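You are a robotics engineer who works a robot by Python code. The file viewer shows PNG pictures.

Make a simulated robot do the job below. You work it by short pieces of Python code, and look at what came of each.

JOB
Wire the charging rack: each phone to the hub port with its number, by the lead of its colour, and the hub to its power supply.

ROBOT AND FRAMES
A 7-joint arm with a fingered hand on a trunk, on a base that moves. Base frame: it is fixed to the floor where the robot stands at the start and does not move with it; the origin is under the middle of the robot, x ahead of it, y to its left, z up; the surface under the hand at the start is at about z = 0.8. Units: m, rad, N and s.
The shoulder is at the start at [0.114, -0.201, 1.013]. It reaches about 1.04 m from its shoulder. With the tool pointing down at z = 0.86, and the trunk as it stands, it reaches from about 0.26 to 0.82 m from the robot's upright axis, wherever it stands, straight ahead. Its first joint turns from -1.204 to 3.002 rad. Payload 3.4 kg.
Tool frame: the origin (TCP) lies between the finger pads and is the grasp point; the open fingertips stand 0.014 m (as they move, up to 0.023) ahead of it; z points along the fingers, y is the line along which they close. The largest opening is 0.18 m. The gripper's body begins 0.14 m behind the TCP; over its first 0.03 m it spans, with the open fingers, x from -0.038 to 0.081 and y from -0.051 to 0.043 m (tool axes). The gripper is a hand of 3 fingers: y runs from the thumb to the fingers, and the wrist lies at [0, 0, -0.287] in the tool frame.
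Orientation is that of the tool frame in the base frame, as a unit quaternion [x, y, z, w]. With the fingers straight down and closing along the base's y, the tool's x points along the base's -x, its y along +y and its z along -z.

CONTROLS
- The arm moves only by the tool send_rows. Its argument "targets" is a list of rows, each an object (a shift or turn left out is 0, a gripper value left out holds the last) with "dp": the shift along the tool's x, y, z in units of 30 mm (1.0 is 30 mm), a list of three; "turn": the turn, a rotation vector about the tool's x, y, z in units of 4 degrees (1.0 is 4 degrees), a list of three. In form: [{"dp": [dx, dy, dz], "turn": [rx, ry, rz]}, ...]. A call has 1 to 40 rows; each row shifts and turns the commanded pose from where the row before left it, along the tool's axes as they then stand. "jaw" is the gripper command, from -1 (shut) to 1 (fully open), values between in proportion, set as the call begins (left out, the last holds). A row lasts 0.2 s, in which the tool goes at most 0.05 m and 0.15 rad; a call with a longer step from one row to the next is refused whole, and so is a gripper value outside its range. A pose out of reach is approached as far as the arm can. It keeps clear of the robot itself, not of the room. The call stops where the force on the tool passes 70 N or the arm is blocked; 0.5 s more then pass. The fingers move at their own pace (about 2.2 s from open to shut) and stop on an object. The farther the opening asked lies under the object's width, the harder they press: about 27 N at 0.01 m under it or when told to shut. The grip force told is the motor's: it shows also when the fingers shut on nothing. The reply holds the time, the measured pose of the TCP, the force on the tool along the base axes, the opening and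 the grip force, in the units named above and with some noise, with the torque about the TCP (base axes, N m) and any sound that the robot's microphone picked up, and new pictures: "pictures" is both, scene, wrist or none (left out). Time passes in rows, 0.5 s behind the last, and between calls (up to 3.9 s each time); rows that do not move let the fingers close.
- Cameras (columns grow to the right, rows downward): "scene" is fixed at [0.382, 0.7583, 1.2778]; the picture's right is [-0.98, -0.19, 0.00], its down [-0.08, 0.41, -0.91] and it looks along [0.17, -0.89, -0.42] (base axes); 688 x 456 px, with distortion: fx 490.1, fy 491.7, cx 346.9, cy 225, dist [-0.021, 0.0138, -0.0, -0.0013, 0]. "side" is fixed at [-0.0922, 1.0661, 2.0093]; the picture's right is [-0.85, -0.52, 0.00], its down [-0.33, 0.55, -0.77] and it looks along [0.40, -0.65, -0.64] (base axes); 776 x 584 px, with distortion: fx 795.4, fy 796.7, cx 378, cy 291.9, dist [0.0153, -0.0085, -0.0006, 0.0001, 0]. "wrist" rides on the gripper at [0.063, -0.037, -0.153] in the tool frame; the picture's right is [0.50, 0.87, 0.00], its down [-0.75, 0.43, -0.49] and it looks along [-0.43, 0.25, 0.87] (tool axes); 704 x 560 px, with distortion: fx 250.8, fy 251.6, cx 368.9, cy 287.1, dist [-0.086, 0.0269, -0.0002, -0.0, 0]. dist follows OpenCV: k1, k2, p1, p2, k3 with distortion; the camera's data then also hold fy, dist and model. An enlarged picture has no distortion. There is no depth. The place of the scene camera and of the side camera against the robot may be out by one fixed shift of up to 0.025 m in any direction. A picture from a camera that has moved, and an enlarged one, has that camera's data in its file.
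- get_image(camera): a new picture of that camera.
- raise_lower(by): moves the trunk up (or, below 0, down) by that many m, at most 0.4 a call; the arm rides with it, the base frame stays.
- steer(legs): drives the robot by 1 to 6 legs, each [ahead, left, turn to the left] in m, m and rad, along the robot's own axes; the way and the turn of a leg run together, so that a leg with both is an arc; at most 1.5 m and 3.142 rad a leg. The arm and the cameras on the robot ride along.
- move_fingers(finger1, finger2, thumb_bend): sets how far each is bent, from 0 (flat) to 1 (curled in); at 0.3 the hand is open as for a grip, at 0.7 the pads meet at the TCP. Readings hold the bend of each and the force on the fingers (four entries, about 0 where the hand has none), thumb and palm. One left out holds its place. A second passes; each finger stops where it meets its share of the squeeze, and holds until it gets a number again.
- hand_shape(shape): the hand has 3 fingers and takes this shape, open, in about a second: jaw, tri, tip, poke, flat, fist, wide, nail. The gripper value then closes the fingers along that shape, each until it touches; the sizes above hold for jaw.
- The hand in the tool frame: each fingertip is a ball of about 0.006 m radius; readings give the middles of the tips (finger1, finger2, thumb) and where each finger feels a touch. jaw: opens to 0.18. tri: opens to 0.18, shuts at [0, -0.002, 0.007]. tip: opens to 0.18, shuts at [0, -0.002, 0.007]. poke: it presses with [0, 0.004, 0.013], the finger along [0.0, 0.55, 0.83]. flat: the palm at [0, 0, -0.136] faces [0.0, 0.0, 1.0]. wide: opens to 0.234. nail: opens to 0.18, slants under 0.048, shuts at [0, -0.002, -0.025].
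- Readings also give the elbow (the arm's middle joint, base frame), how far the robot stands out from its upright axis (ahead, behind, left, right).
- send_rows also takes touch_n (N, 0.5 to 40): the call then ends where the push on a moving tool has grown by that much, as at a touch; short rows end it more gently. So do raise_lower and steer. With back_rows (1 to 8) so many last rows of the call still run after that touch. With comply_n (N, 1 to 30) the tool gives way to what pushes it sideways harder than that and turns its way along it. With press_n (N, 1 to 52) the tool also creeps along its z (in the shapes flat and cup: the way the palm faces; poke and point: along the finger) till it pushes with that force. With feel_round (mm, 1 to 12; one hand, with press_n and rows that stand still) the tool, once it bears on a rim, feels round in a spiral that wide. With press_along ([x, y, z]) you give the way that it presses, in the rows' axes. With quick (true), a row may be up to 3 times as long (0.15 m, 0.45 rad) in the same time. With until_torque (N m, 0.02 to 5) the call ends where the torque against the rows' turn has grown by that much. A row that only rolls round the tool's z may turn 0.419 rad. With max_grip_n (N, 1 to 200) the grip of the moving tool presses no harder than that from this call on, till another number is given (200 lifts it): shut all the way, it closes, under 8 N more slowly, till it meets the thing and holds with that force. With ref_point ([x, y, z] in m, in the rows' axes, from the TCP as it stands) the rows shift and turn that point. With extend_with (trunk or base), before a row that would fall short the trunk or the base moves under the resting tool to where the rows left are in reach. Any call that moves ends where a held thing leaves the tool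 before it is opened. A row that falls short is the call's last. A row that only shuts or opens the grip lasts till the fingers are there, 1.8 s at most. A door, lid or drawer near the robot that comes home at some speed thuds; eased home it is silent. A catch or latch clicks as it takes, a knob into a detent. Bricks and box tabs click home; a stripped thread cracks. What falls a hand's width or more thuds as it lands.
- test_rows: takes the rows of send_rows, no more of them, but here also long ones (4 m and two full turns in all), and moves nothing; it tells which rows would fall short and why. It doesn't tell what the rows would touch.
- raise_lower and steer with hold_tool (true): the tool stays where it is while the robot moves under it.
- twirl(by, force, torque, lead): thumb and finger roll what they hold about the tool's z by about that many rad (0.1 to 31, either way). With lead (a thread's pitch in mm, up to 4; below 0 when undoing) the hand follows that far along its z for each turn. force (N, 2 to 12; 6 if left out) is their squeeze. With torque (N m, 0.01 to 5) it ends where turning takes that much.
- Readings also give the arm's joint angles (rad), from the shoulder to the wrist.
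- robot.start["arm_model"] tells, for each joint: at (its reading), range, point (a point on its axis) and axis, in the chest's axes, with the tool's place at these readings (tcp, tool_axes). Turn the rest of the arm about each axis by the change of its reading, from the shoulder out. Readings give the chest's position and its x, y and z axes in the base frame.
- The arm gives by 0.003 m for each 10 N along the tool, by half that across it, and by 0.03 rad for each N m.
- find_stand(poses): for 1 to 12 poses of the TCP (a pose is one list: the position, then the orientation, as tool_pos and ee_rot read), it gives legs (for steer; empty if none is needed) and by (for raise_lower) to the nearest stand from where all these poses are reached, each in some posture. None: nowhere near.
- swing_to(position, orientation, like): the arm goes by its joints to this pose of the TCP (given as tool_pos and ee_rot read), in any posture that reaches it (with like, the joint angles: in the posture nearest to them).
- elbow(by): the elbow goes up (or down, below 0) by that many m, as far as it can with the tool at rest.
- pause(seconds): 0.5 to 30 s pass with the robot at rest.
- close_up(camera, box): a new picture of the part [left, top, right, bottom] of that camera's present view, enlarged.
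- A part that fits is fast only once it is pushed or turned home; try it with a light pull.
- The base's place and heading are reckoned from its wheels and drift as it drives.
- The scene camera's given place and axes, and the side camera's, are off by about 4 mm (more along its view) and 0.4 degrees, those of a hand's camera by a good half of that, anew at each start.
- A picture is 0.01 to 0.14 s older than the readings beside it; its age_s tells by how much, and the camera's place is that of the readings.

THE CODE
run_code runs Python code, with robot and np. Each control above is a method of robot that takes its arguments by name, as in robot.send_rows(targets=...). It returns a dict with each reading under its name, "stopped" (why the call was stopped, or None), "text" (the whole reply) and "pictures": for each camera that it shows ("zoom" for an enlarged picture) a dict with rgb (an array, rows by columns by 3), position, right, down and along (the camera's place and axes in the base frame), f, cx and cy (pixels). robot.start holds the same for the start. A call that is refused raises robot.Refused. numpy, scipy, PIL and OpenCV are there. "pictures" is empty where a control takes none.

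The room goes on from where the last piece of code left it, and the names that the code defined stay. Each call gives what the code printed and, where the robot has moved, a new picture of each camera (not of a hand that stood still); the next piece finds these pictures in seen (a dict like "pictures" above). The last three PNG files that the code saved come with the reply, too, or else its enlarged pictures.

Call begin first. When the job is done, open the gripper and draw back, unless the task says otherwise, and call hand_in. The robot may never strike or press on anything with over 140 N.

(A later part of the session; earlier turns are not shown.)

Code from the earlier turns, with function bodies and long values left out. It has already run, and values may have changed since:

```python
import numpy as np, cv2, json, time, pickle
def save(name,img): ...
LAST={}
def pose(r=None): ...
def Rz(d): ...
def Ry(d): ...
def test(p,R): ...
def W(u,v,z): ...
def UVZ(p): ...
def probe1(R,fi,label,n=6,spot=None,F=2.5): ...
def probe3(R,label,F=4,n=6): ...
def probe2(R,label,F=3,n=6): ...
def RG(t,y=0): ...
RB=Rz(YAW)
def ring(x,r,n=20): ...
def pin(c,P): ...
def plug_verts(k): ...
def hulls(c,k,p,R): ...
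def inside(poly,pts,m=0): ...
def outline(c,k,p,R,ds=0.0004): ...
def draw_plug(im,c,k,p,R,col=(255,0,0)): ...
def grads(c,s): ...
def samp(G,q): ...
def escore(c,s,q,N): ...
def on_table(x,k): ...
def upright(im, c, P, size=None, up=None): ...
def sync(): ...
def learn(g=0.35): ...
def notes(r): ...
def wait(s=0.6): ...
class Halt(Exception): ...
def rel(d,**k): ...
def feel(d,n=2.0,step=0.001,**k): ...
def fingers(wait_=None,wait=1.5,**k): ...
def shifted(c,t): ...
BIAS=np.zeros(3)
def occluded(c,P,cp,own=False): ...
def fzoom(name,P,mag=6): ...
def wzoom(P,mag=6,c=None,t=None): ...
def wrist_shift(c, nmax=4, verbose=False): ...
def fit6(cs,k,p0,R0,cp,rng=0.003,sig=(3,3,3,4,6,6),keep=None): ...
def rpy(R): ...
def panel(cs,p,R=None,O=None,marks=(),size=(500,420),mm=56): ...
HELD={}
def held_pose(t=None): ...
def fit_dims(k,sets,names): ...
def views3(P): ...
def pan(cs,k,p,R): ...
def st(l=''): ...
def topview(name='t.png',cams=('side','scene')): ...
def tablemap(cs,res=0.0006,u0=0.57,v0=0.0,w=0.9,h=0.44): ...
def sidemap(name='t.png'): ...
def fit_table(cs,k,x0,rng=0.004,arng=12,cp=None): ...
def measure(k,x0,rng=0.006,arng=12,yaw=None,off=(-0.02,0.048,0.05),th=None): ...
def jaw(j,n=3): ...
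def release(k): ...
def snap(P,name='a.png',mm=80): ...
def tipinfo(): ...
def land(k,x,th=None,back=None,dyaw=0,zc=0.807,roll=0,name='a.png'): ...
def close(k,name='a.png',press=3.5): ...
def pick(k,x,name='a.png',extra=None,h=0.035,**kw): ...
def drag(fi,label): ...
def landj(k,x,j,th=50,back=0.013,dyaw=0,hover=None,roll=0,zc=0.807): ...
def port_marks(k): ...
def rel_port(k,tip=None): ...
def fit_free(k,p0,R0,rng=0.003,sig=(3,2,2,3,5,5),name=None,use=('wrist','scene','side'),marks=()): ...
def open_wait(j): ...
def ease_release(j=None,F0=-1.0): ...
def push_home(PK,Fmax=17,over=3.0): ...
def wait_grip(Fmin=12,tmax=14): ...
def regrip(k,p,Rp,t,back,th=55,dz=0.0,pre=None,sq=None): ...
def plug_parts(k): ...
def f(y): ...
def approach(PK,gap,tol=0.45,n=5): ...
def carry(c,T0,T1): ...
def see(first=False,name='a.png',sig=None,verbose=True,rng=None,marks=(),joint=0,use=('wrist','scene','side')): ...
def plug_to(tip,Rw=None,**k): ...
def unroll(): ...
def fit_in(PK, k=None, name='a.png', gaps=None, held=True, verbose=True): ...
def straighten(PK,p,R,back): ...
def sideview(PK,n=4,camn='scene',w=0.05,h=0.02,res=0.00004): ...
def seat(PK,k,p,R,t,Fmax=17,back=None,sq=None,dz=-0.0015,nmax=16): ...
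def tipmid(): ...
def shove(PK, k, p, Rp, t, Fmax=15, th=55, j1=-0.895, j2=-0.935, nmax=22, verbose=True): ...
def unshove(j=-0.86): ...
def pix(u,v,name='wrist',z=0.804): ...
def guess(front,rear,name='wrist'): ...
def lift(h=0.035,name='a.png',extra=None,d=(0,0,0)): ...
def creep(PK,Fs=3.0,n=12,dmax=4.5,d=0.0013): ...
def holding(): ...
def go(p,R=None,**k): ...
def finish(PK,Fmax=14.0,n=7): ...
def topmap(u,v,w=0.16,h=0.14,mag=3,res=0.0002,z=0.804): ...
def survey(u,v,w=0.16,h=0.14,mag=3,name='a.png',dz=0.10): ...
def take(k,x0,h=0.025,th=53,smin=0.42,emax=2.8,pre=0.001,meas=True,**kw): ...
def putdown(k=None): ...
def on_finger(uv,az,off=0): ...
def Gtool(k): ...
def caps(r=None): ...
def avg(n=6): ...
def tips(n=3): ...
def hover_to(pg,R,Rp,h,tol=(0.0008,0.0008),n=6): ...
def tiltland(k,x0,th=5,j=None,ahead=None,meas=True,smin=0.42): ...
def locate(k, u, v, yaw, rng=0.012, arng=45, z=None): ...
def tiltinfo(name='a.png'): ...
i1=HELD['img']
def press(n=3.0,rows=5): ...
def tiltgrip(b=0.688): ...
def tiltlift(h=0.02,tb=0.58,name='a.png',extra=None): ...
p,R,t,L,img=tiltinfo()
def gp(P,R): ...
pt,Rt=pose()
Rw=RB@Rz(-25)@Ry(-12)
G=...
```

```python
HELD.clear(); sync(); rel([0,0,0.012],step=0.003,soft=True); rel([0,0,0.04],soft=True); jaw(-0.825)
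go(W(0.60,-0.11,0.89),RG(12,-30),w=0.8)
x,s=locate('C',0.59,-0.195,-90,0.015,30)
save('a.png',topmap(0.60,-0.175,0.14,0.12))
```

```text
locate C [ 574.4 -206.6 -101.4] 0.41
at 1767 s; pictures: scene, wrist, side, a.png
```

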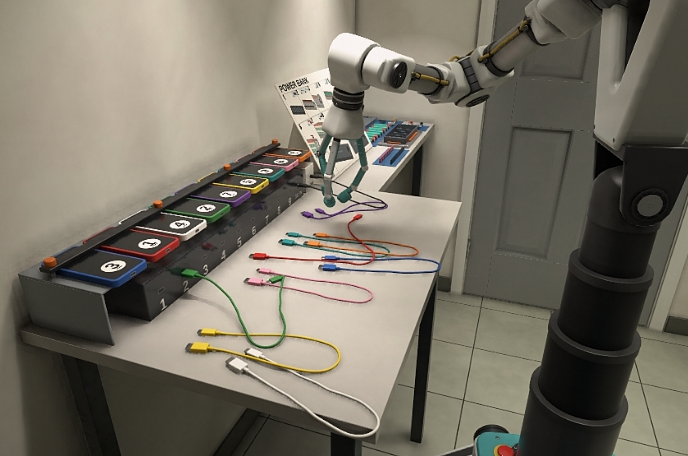

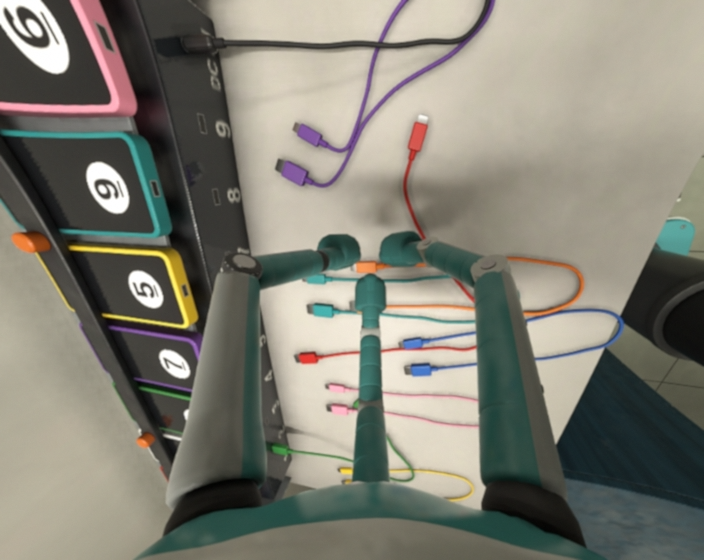

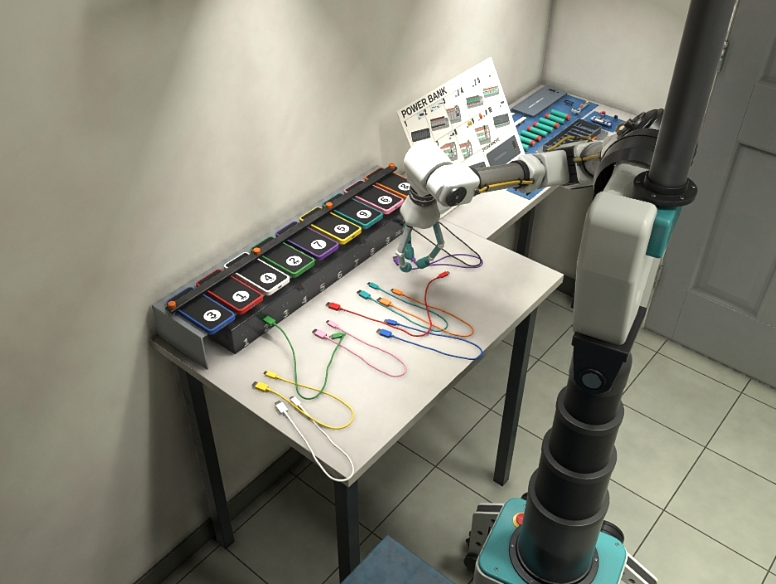

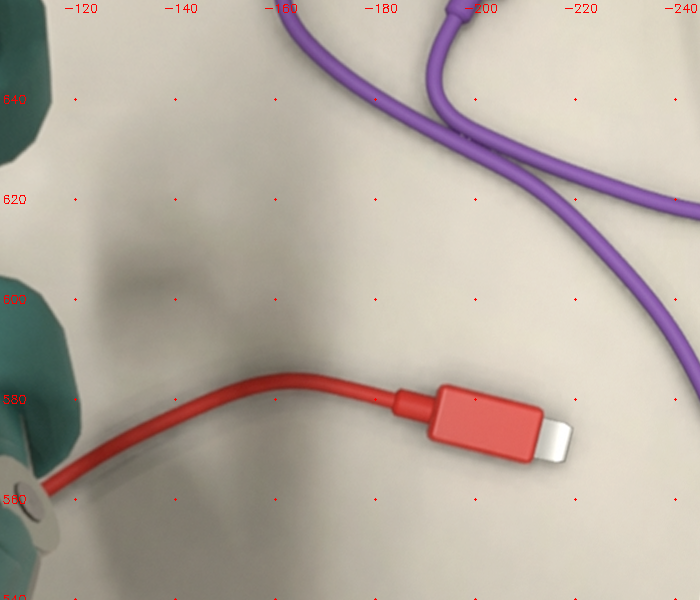

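```python
src='''
def heldC(the,back=0.015):
    G=np.mean(tips(2)[:2],0); R0=RG(0,0).T@RB@Ry(the)
    HELD.update(R=R0,G=G); HELD['p']=G+R0@[back,0,-0.0026]
    out=see(True,None,rng=0.003,sig=(3,2,2,3,10,5)); print('  grip',np.round(HELD['R'].T@(G-HELD['p'])*1000,1),'theta',round(theta_eff(),1))
    return out
def theta_eff(): a=HELD['R'][:,0]; return float(np.degrees(np.arctan2(a[2],-a[1])))
def tiltpick(k,x0,b=0.686,th=3.5,meas=True,ahead=None):
    e=tiltland(k,x0,th=th,j={'C':-0.825,'A':-0.77}[k],ahead=ahead or {'C':0.0040,'A':0.005}[k],meas=meas)
    press(3.0); st('  pressed '+tipinfo())
    pb,Rp=HELD['pb'],HELD['Rp']
    p,R,q,t,img=fit_free(k,pb+[0,0,0.0003],Rp@Ry(7),rng=0.0018,sig=(2,2,1,3,8,4)); print('  tilt',rpy(R),[x[1] for x in q])
    if rpy(R)[1]<6.5: save('a.png',img); raise Halt('not tipped')
    tiltgrip(b)
    rel([0,0,0.006],step=0.002,lrn=False); st('  up '+tipinfo())
    if not holding(): snap(HELD['Gw'],'a.png',60); raise Halt('not holding')
    rel([0,0,0.016],step=0.003)
    return img
'''
exec(src); open('/workdir/lib35.py','w').write(src)
print(test(W(0.575,-0.2,0.82),RG(3,-102)).split('\n')[0][:200])
go(W(0.60,-0.17,0.88),RG(5,-80))
img=tiltpick('C',[0.5728,-0.2125,-102]); st(tipinfo())
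for tb in (0.68,0.70,0.715):
    fingers(thumb_bend=tb,wait=0.5); st(f'{tb} '+tipinfo()); print(LAST['fingertips'][2])
    if not holding(): break
out=heldC(38); save('a.png',np.vstack([img,HELD['img']]))
```

```text
every row is in reach
fit C [ 574.5 -213.2 -104.1] 0.67
  refit [ 0.4  0.8 -0. ] 0.61
  landed [ 1.9 -0.1  0.9] x [ 12.1 -12.5] h [9.6 9.7]
  touch p [ 577.1 -203.2  816.8] F [-0.4 -0.4  1. ] b [0.67, 0.67, 0.66] ff [0.0, 0.0, 0.8] touch [None, None, [-0.4, -14.4, 13.3]]
  pressed x [ 12.1 -12.5] h [10.9 11. ] p [ 577.8 -204.   818.1] F [-0.5 -0.3  2.5] b [0.66, 0.67, 0.67] ff [0.3, 0.1, 1.9] touch [[7.5, 7.4, 9.9], None, [0.1, -14.0, 13.8]]
  tilt [   1.2    2.3 -104.6] [0.61, 0.56, 0.59]
Traceback (most recent call last):
  File "code151", line 23, in <module>
    img=tiltpick('C',[0.5728,-0.2125,-102]); st(tipinfo())
Halt: not tipped
at 1791 s; pictures: scene, wrist, side, a.png
```

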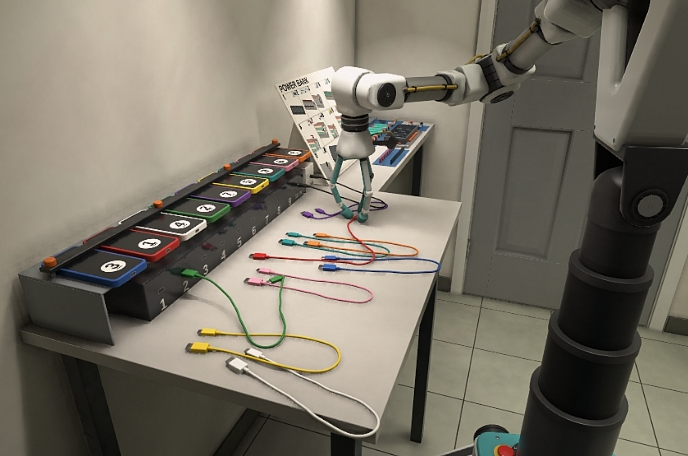

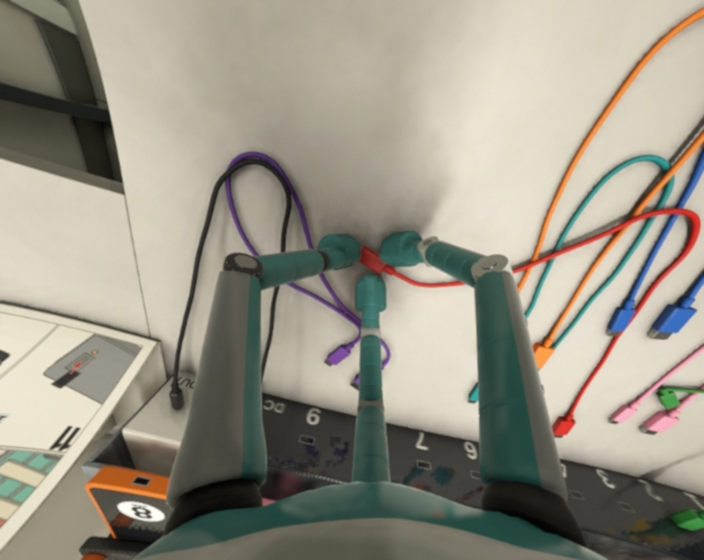

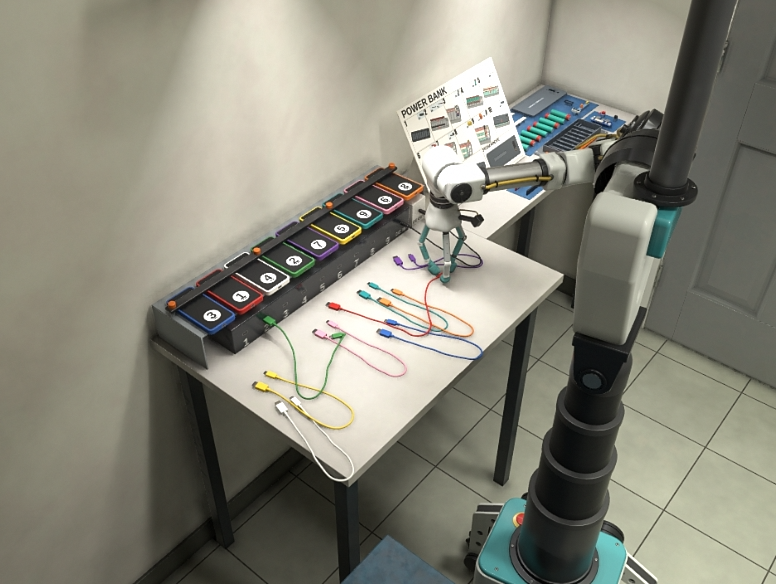

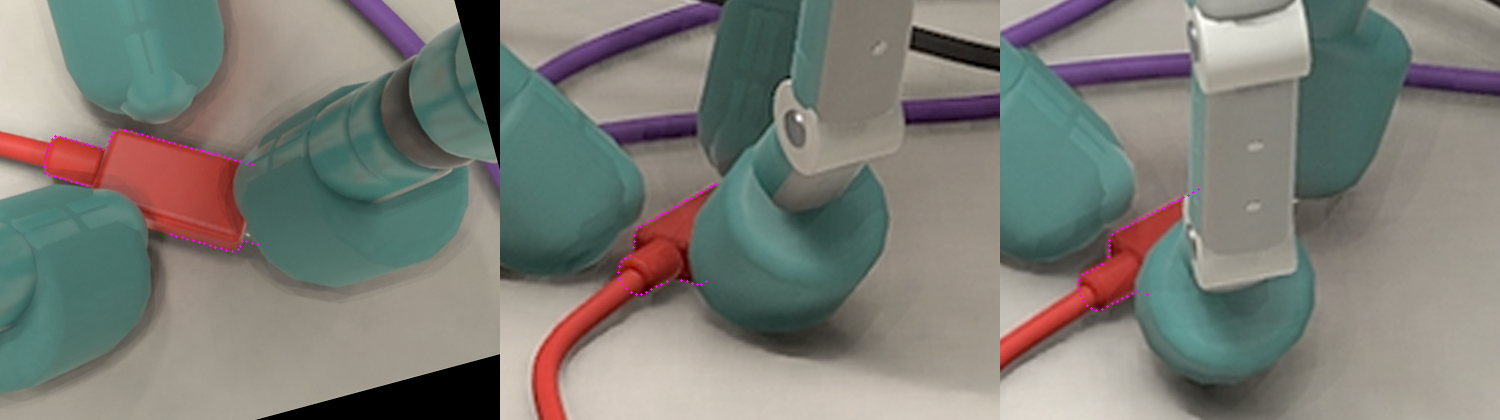

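```python
src='''
def tiltpick(k,x0,b=0.686,th=3.2,meas=True,ahead=None,tries=3,h=0.022):
    for i in range(tries):
        e=tiltland(k,x0,th=th,j={'C':-0.795,'A':-0.745}[k],ahead=ahead or {'C':0.0040,'A':0.005}[k],meas=meas and i==0)
        press(3.0); st('  pressed '+tipinfo())
        pb,Rp=HELD['pb'],HELD['Rp']
        p,R,q,t,img=fit_free(k,pb+[0,0,0.0003],Rp@Ry(7),rng=0.0018,sig=(2,2,1,3,8,4)); print('  tilt',rpy(R),[x[1] for x in q])
        if rpy(R)[1]>=6.5: break
        x0=np.r_[UVZ(p-t+BIAS)[:2],rpy(R)[2]]; HELD.clear(); rel([0,0,0.012],step=0.003,lrn=False)
    else: save('a.png',img); raise Halt('not tipped')
    tiltgrip(b)
    rel([0,0,0.006],step=0.002,lrn=False); st('  up '+tipinfo())
    if not holding(): snap(HELD['Gw'],'a.png',60); raise Halt('not holding')
    rel([0,0,h-0.006],step=0.003)
    return img
'''
exec(src); open('/workdir/lib36.py','w').write(src)
x0=HELD['x']; HELD.clear(); rel([0,0,0.012],step=0.003,lrn=False)
img=tiltpick('C',x0,meas=False); st(tipinfo())
for tb in (0.68,0.70,0.715):
    fingers(thumb_bend=tb,wait=0.5); st(f'{tb} '+tipinfo()); print(LAST['fingertips'][2])
    if not holding(): break
out=heldC(38,0.017); save('a.png',np.vstack([img,HELD['img']]))
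```

```text
refit [-0.1  0.5 -0.2] 0.61
  landed [-0.7 -0.1  2.6] x [ 12.7 -12.7] h [10.9 10.5]
  touch p [ 578.1 -198.1  818.4] F [0.1 0.3 1.1] b [0.66, 0.66, 0.66] ff [0.0, 0.0, 1.3] touch [None, None, [-0.1, -14.2, 12.7]]
  pressed x [ 12.7 -12.7] h [10.4 10.1] p [ 578.7 -198.3  817.9] F [-0.7 -0.6  3.5] b [0.66, 0.66, 0.66] ff [0.0, 0.1, 3.4] touch [None, None, [0.6, -15.1, 13.3]]
  tilt [   0.9    1.7 -103.8] [0.59, 0.59, 0.59]
  refit [-0.5  0.6  0.2] 0.62
  landed [ 0.9 -0.4  1.6] x [ 12.7 -12.7] h [10.   9.6]
  touch p [ 577.1 -200.   817.5] F [ 0.1 -0.3  1.3] b [0.66, 0.66, 0.66] ff [0.1, 0.1, 0.9] touch [None, None, [0.3, -14.7, 13.1]]
  pressed x [ 12.7 -12.7] h [9.8 9.3] p [ 577.8 -199.5  817.2] F [-0.8 -0.9  2.9] b [0.66, 0.66, 0.66] ff [0.0, 0.1, 4.0] touch [None, None, [0.3, -15.5, 12.0]]
  tilt [   0.3    9.8 -103.2] [0.61, 0.59, 0.63]
  closed x [ 9.5 -9.5] h [ 9.4 11. ] p [ 578.  -199.1  817.5] F [-1.  -0.7  3.7] b [0.68, 0.68, 0.66] ff [5.2, 4.5, 4.2] touch [[6.3, 4.6, 8.2], [-5.7, 4.9, 7.5], [0.6, -15.2, 11.3]]
  closed x [ 9.5 -9.5] h [ 9.4 11. ] p [ 578.  -199.1  817.5] F [-1.  -0.6  3.7] b [0.68, 0.68, 0.66] ff [5.2, 4.5, 4.0] touch [[6.2, 5.0, 8.0], [-6.0, 4.8, 8.2], [-0.8, -15.4, 12.5]]
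  up x [11.8 -8.8] h [15.7 16. ] p [ 577.  -200.1  822.9] F [ 0.2 -0.  -0.3] b [0.67, 0.68, 0.67] ff [3.3, 3.4, 0.1] touch [[7.0, 6.8, 7.2], [-4.8, 6.7, 7.4], None]
x [11.8 -8.8] h [31.8 32.1] p [ 576.2 -199.8  839. ] F [ 0.4  0.  -0.1] b [0.67, 0.68, 0.67] ff [3.4, 3.4, 0.1] touch [[7.1, 6.4, 7.1], [-4.9, 7.2, 7.4], None]
0.68 x [  9.4 -10. ] h [32.7 31.2] p [ 576.2 -199.7  838.9] F [ 0.3 -0.1  0. ] b [0.68, 0.67, 0.68] ff [3.8, 3.9, 0.2] touch [[6.1, 4.0, 7.1], [-5.7, 5.8, 7.2], None]
[-0.0008, -0.0118, 0.0068]
0.7 x [ 8.7 -9.3] h [31.9 32.1] p [ 576.2 -199.7  839. ] F [ 0.3  0.1 -0.4] b [0.68, 0.68, 0.7] ff [0.0, 0.1, 0.0] touch []
[-0.0003, -0.0064, 0.0067]
  t [-1.1  0.1  1.5] 4 tip [ 573.53 -213.89  817.16] rpy [  2.6  41.  -98.5] slip [1.7 1.7 1.4] [0.23, 0.31, 0.26]
  grip [-18.8  -0.6  -0.6] theta 44.3
at 1834 s; pictures: scene, wrist, side, a.png
```

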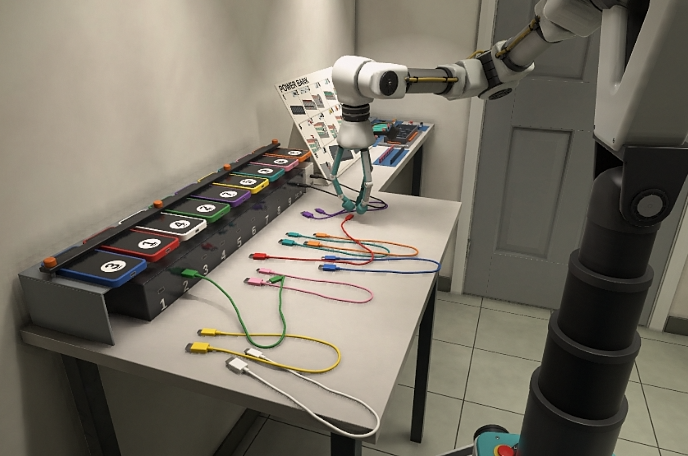

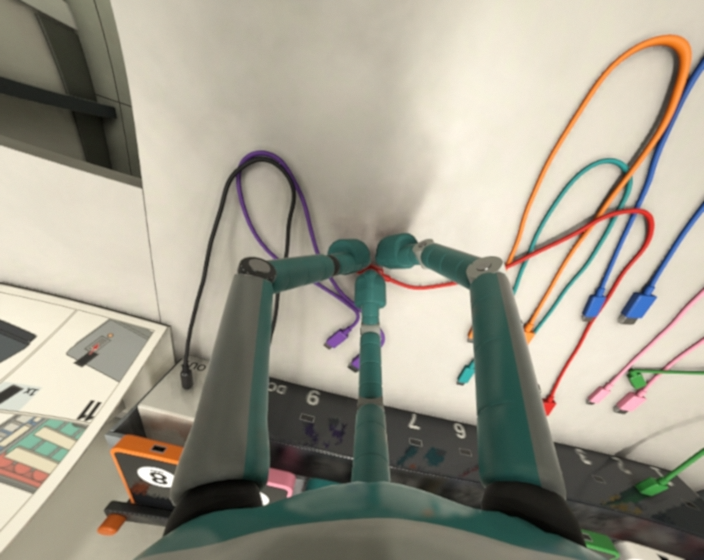

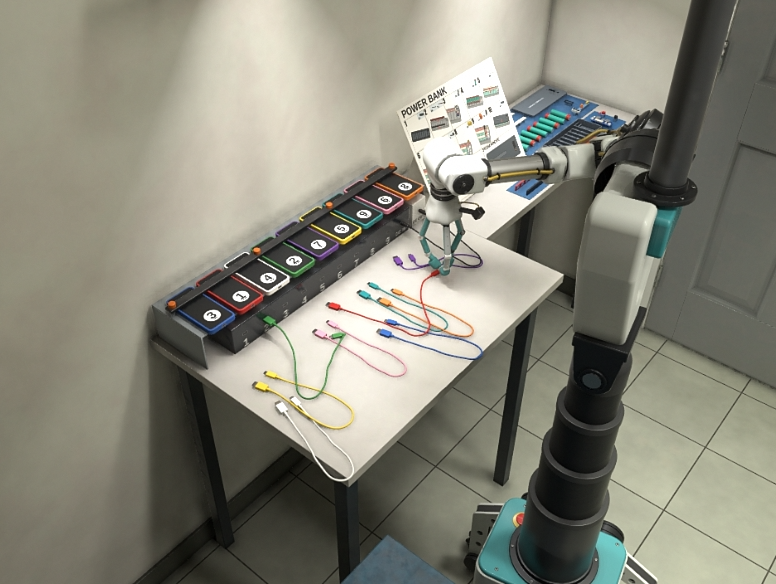

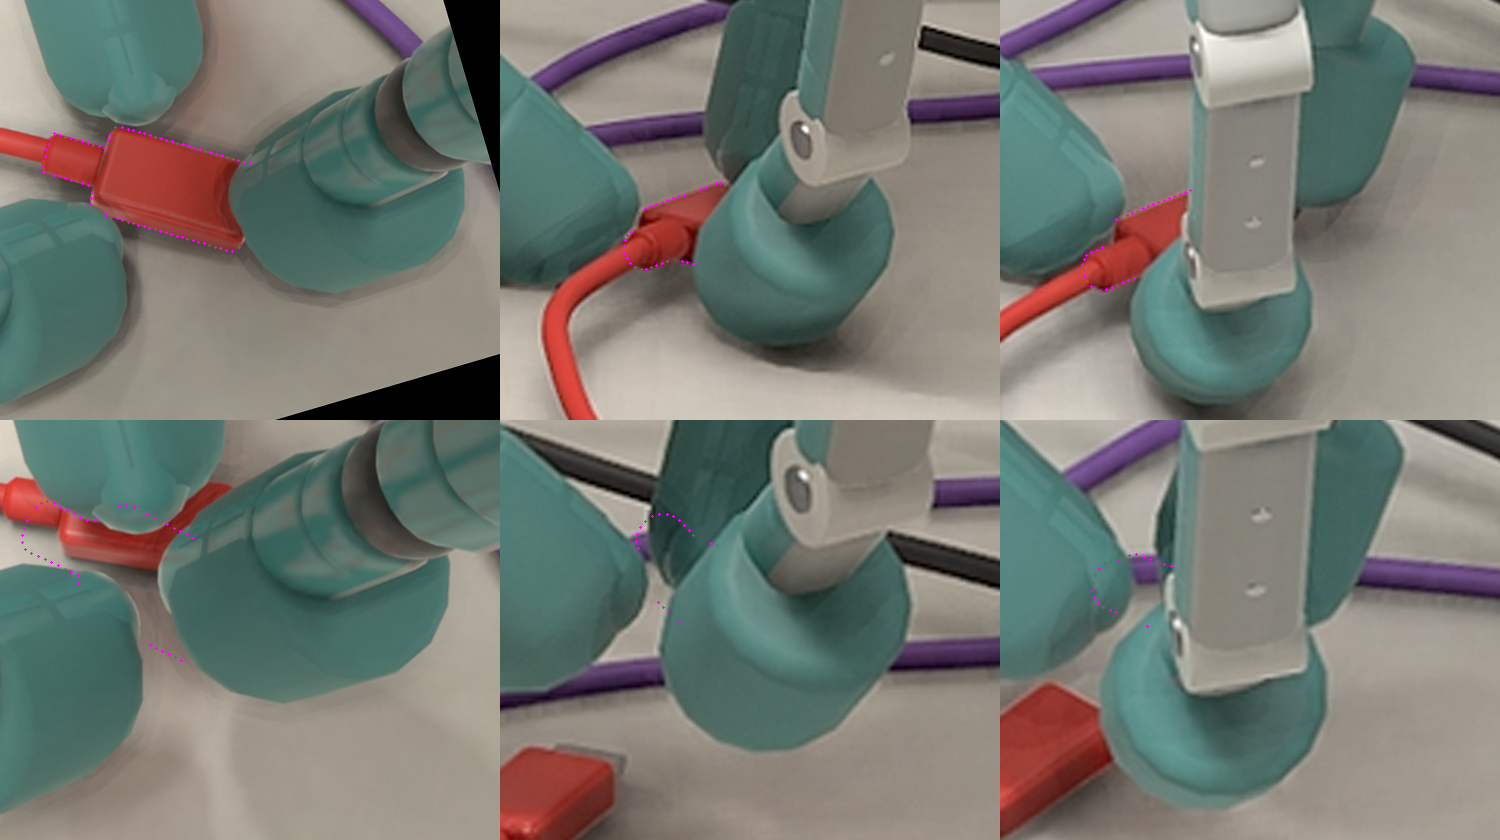

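```python
HELD.clear(); sync(); rel([0,0,0.03],soft=True); jaw(-0.795)
go(W(0.62,-0.15,0.88),RG(5,-70),w=0.8)
x,s=locate('C',0.585,-0.205,-100,0.015,30)
save('a.png',topmap(0.59,-0.19,0.12,0.10))
```

```text
locate C [ 594.3 -205.3  -97.5] 0.64
at 1840 s; pictures: scene, wrist, side, a.png
```

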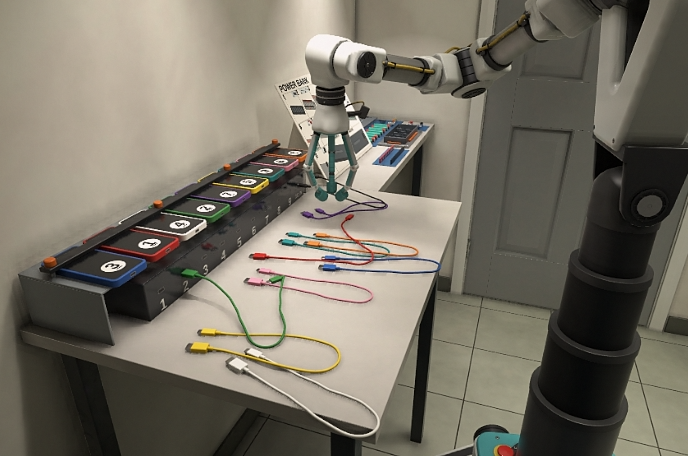

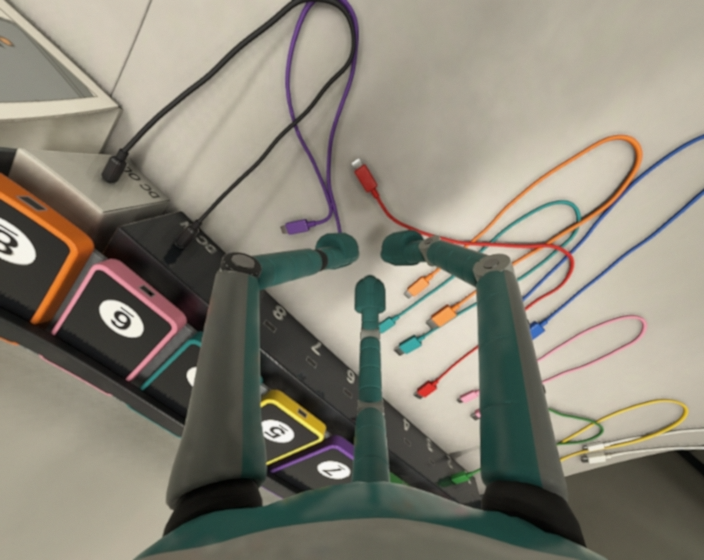

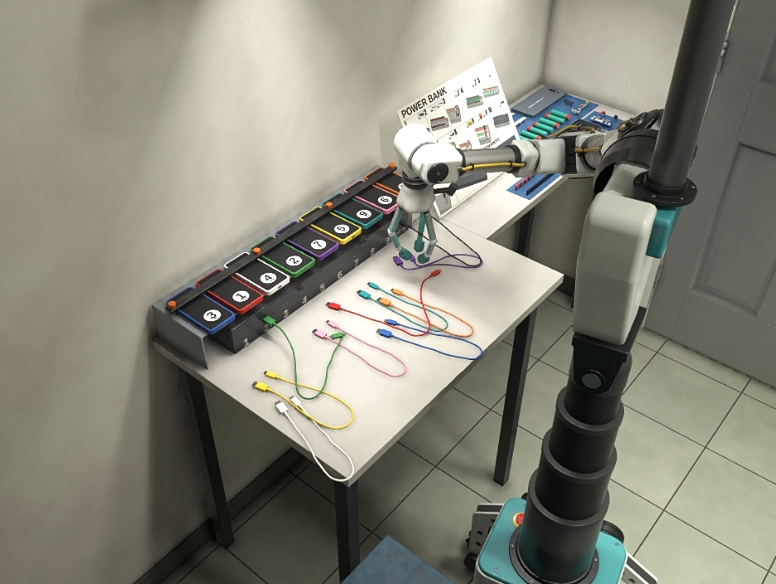

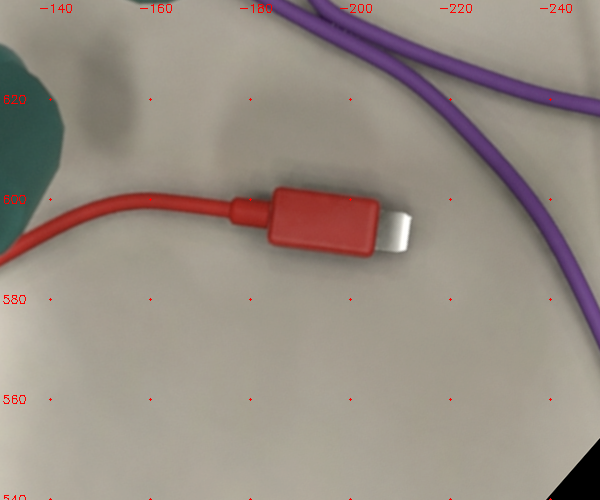

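```python
src='''
GC=np.array([0,0.0056,0.0073])
def gp(P,R): return P-BIAS-R@GC
def pivot(u,v,yaw,th1=50,zc=0.8090):
    R0=RG(4,yaw)
    go(gp(W(u,v,0.828),R0),R0,step=0.006,astep=0.06,w=0)
    go(gp(W(u,v,zc+0.001),R0),R0,step=0.003,touch_n=1.5)
    for th in (20,35,th1): go(gp(W(u,v,zc),RG(th,yaw)),RG(th,yaw),step=0.003,astep=0.05,w=0.5)
    st('  pivoted '+tipinfo())
    if not holding(): raise Halt('lost in pivot')
    rel([0,0,0.02],step=0.004)
'''
exec(src); open('/workdir/lib37.py','w').write(src)
img=tiltpick('C',x,ahead=0.0052,h=0.012)
fingers(thumb_bend=0.56,wait=0.5); st(tipinfo())
pivot(0.60,-0.16,-25,52)
out=heldC(36,0.017); i1=HELD['img']
go(W(0.65,-0.13,0.91),RG(theta_eff(),0),step=0.008); st(tipinfo())
out=see(True,None,rng=0.0018,sig=(2,2,2,3,10,4)); print(theta_eff())
save('a.png',np.vstack([i1,HELD['img']]))
```

```text
fit C [ 594.5 -205.2  -97.6] 0.66
  refit [-0.2 -0.9  0.1] 0.58
  landed [ 0.2 -0.3  0.8] x [ 14.1 -13.4] h [9.8 9.5]
  touch p [ 595.7 -193.5  816.6] F [-0.1 -0.2  0.8] b [0.66, 0.66, 0.66] ff [0.0, 0.1, 1.1] touch [None, None, [0.2, -14.8, 13.3]]
  pressed x [ 14.1 -13.4] h [10.8 10.5] p [ 596.7 -193.5  817.6] F [-0.7 -0.9  3. ] b [0.66, 0.66, 0.66] ff [0.1, 0.1, 3.4] touch [None, None, [0.3, -14.4, 12.2]]
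  tilt [  1.2   9.5 -96.9] [0.57, 0.56, 0.61]
  closed x [ 10.3 -10.9] h [10.5 10. ] p [ 596.7 -193.2  817.3] F [-0.8  0.2  2.8] b [0.68, 0.68, 0.66] ff [5.3, 4.4, 3.2] touch [[6.1, 3.8, 6.6], [-7.1, 5.7, 7.3], [-1.6, -15.6, 12.1]]
  closed x [ 10.3 -10.9] h [10.5 10. ] p [ 596.7 -193.2  817.3] F [-0.4  0.1  3.7] b [0.68, 0.68, 0.66] ff [5.1, 4.4, 3.3] touch [[5.7, 3.1, 7.2], [-6.9, 5.8, 7.4], [-1.1, -15.5, 11.5]]
  up x [10.3 -9.4] h [15.3 14.6] p [ 597.  -194.4  822.2] F [ 0.3 -0.1  0.3] b [0.67, 0.68, 0.66] ff [3.4, 3.3, 0.3] touch [[7.1, 7.2, 8.8], [-5.1, 5.9, 8.2], None]
x [10.4 -9. ] h [21.3 21. ] p [ 595.8 -194.4  827.4] F [ 0.5 -0.   0.2] b [0.68, 0.68, 0.56] ff [0.1, 0.0, 0.0] touch []
  pivoted x [10.4 -9. ] h [10.8 10.6] p [ 598.3 -157.6  818.2] F [-0.3  0.1  0.3] b [0.68, 0.68, 0.56] ff [0.0, 0.0, 0.0] touch []
Traceback (most recent call last):
  File "code154", line 16, in <module>
    pivot(0.60,-0.16,-25,52)
    ~~~~~^^^^^^^^^^^^^^^^^^^
Halt: lost in pivot
at 1878 s; pictures: scene, wrist, side, 3015_zoom.png, 3016_zoom.png, 3017_zoom.png
```

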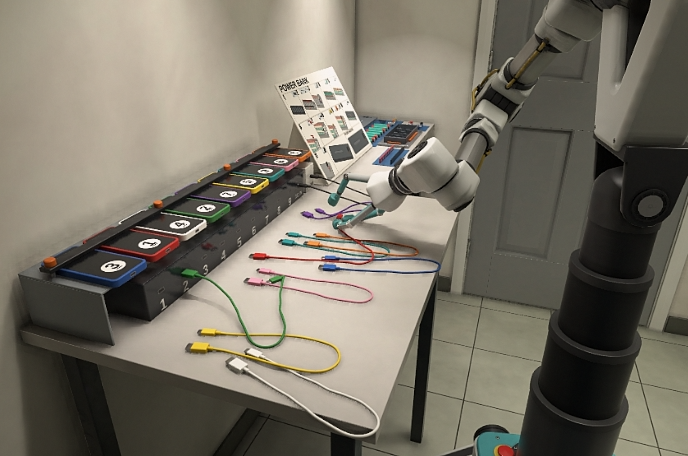

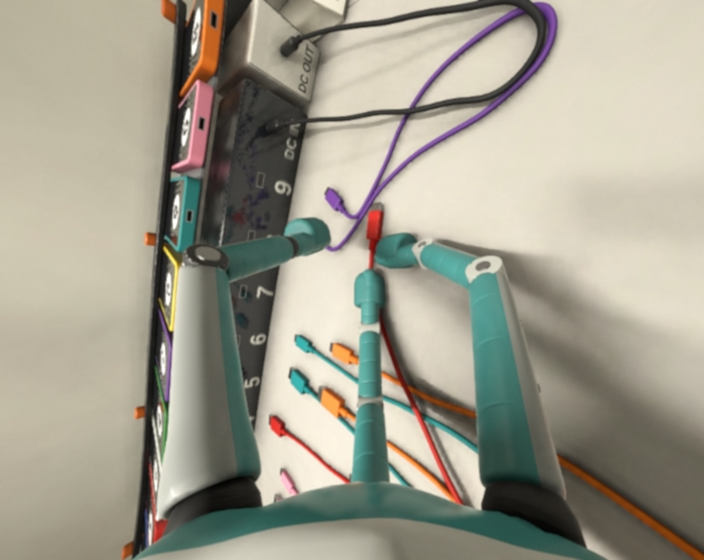

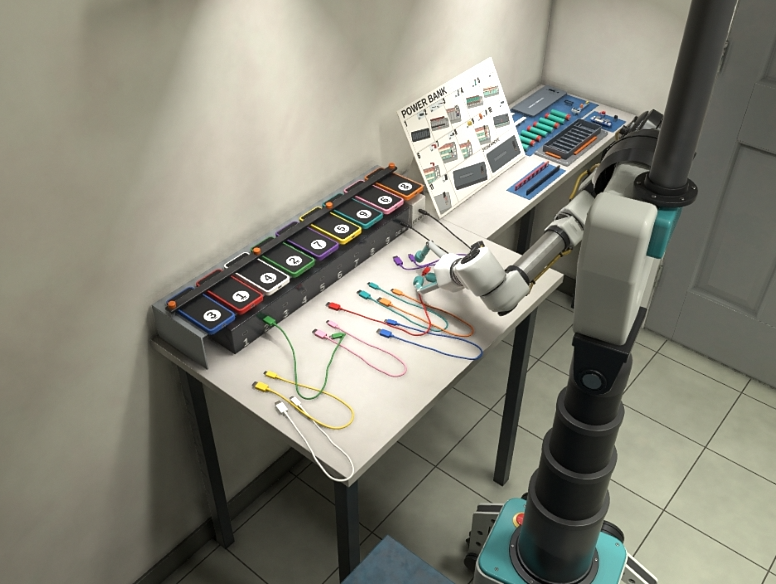

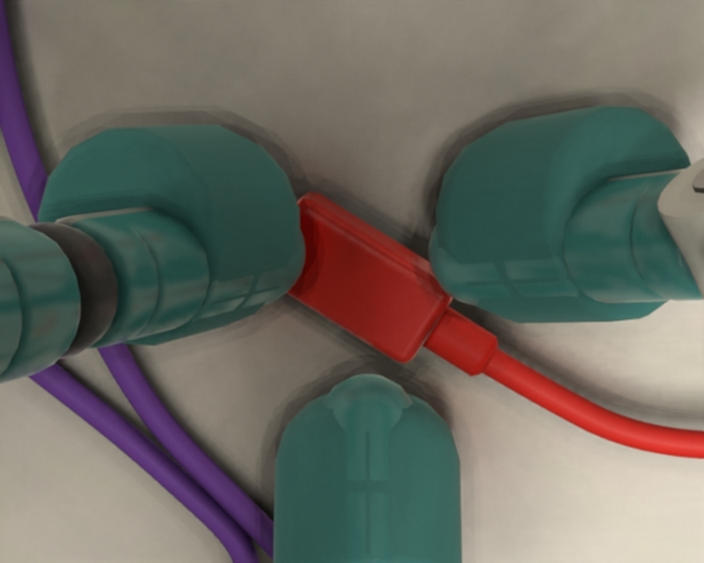

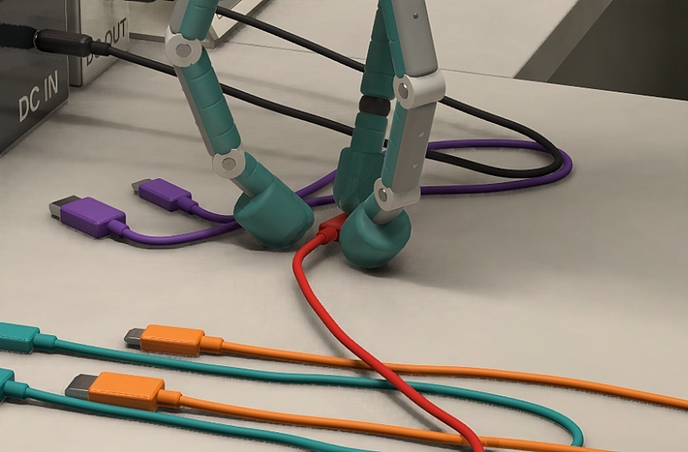

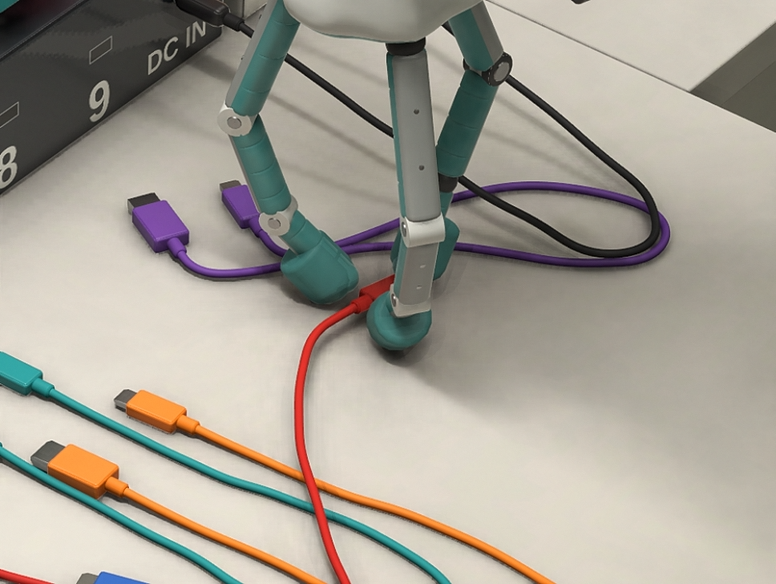

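```python
import time, inspect, os
print(sorted(os.listdir('/workdir')))
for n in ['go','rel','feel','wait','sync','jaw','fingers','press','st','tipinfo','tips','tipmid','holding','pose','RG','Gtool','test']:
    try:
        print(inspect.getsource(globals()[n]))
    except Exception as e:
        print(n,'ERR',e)
from PIL import Image
Image.new('RGB',(8,8)).save('d.png')
```

```text
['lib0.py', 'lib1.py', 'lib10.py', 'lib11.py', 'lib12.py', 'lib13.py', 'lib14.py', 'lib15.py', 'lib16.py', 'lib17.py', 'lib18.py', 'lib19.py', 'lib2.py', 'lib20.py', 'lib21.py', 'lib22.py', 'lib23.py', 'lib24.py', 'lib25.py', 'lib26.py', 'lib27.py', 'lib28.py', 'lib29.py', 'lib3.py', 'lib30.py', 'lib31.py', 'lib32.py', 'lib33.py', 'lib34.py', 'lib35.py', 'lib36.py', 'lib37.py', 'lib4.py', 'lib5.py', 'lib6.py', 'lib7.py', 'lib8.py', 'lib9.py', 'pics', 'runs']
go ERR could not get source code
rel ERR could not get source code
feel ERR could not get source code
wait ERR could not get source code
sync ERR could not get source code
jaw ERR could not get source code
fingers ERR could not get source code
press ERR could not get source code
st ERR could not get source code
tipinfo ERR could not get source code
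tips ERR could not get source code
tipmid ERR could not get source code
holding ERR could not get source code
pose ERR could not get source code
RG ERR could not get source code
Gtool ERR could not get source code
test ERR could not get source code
at 1878 s; pictures: d.png
```

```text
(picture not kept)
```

```python
import ast
defs={}
for i in range(38):
    src=open(f'/workdir/lib{i}.py').read()
    try: t=ast.parse(src)
    except Exception as e:
        print(i,e); continue
    for n in t.body:
        if isinstance(n,(ast.FunctionDef,ast.ClassDef)):
            defs[n.name]=(i,ast.get_source_segment(src,n))
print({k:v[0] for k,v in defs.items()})
def show(*ns):
    for n in ns:
        if n in defs: print('#lib',defs[n][0]); print(defs[n][1])
        else: print('#',n,'not in libs')
show('go','rel','feel','wait','sync','jaw','fingers','press','st','tipinfo','tips','tipmid','holding','pose','RG','Gtool','test')
Image.new('RGB',(8,8)).save('d.png')
```

```text
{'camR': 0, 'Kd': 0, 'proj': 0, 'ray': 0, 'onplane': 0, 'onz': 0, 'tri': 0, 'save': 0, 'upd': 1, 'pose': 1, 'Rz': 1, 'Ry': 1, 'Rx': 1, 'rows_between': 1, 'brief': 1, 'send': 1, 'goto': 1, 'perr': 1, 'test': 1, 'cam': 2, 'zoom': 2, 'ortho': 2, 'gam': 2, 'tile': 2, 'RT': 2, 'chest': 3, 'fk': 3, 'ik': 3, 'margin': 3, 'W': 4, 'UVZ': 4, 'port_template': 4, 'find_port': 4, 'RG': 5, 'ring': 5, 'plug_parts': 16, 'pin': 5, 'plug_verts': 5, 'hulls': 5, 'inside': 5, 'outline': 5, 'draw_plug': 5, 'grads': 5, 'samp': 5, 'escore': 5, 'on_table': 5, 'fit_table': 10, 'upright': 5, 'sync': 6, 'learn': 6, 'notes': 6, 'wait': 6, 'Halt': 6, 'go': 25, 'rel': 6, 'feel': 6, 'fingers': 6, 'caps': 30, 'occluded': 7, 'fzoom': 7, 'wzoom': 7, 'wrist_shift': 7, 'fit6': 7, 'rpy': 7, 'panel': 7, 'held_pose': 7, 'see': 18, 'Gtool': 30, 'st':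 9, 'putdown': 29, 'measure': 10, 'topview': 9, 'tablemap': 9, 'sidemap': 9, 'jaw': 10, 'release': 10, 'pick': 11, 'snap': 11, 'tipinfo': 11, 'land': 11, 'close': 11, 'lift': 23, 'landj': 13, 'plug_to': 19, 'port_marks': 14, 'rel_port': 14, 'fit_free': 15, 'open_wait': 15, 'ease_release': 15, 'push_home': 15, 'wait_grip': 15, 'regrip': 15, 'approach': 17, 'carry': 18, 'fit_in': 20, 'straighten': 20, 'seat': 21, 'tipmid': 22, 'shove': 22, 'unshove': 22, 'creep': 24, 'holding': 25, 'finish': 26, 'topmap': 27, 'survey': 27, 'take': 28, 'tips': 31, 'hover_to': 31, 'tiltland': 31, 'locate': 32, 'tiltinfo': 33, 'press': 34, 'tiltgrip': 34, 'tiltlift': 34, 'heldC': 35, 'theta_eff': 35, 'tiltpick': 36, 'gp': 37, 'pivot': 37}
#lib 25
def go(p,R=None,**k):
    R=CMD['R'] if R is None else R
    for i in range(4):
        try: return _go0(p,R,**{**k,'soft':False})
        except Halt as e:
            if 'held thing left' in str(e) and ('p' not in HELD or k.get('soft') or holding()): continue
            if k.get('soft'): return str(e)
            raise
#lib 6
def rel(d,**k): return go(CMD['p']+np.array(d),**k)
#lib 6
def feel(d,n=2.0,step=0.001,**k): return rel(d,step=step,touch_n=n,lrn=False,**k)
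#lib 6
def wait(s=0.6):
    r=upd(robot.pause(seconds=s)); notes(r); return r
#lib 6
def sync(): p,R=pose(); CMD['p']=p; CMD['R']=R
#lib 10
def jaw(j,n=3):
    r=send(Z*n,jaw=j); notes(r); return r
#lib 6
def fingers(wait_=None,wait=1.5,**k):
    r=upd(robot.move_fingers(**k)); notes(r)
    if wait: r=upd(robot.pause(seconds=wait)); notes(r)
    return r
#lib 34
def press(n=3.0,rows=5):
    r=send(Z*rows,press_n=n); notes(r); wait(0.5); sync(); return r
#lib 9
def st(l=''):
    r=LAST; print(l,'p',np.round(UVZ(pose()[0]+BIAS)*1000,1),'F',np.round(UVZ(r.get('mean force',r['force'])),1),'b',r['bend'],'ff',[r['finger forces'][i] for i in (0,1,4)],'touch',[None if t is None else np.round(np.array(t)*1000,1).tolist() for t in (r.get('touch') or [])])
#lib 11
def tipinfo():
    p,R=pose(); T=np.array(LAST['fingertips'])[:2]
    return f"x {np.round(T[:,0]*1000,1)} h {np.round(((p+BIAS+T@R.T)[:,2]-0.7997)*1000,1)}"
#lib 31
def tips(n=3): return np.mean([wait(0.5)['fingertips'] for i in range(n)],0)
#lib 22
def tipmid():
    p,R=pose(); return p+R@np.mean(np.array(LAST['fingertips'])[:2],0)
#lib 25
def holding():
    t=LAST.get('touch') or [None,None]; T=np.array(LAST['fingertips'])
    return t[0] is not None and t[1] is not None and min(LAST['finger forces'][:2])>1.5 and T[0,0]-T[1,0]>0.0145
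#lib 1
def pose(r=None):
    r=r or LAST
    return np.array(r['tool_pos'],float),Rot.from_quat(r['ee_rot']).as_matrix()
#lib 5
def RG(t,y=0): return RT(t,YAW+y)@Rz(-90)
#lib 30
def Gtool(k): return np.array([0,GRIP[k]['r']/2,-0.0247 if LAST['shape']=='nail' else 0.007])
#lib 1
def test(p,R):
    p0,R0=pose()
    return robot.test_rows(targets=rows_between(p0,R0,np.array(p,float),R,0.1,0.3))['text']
at 1878 s; pictures: d.png
```

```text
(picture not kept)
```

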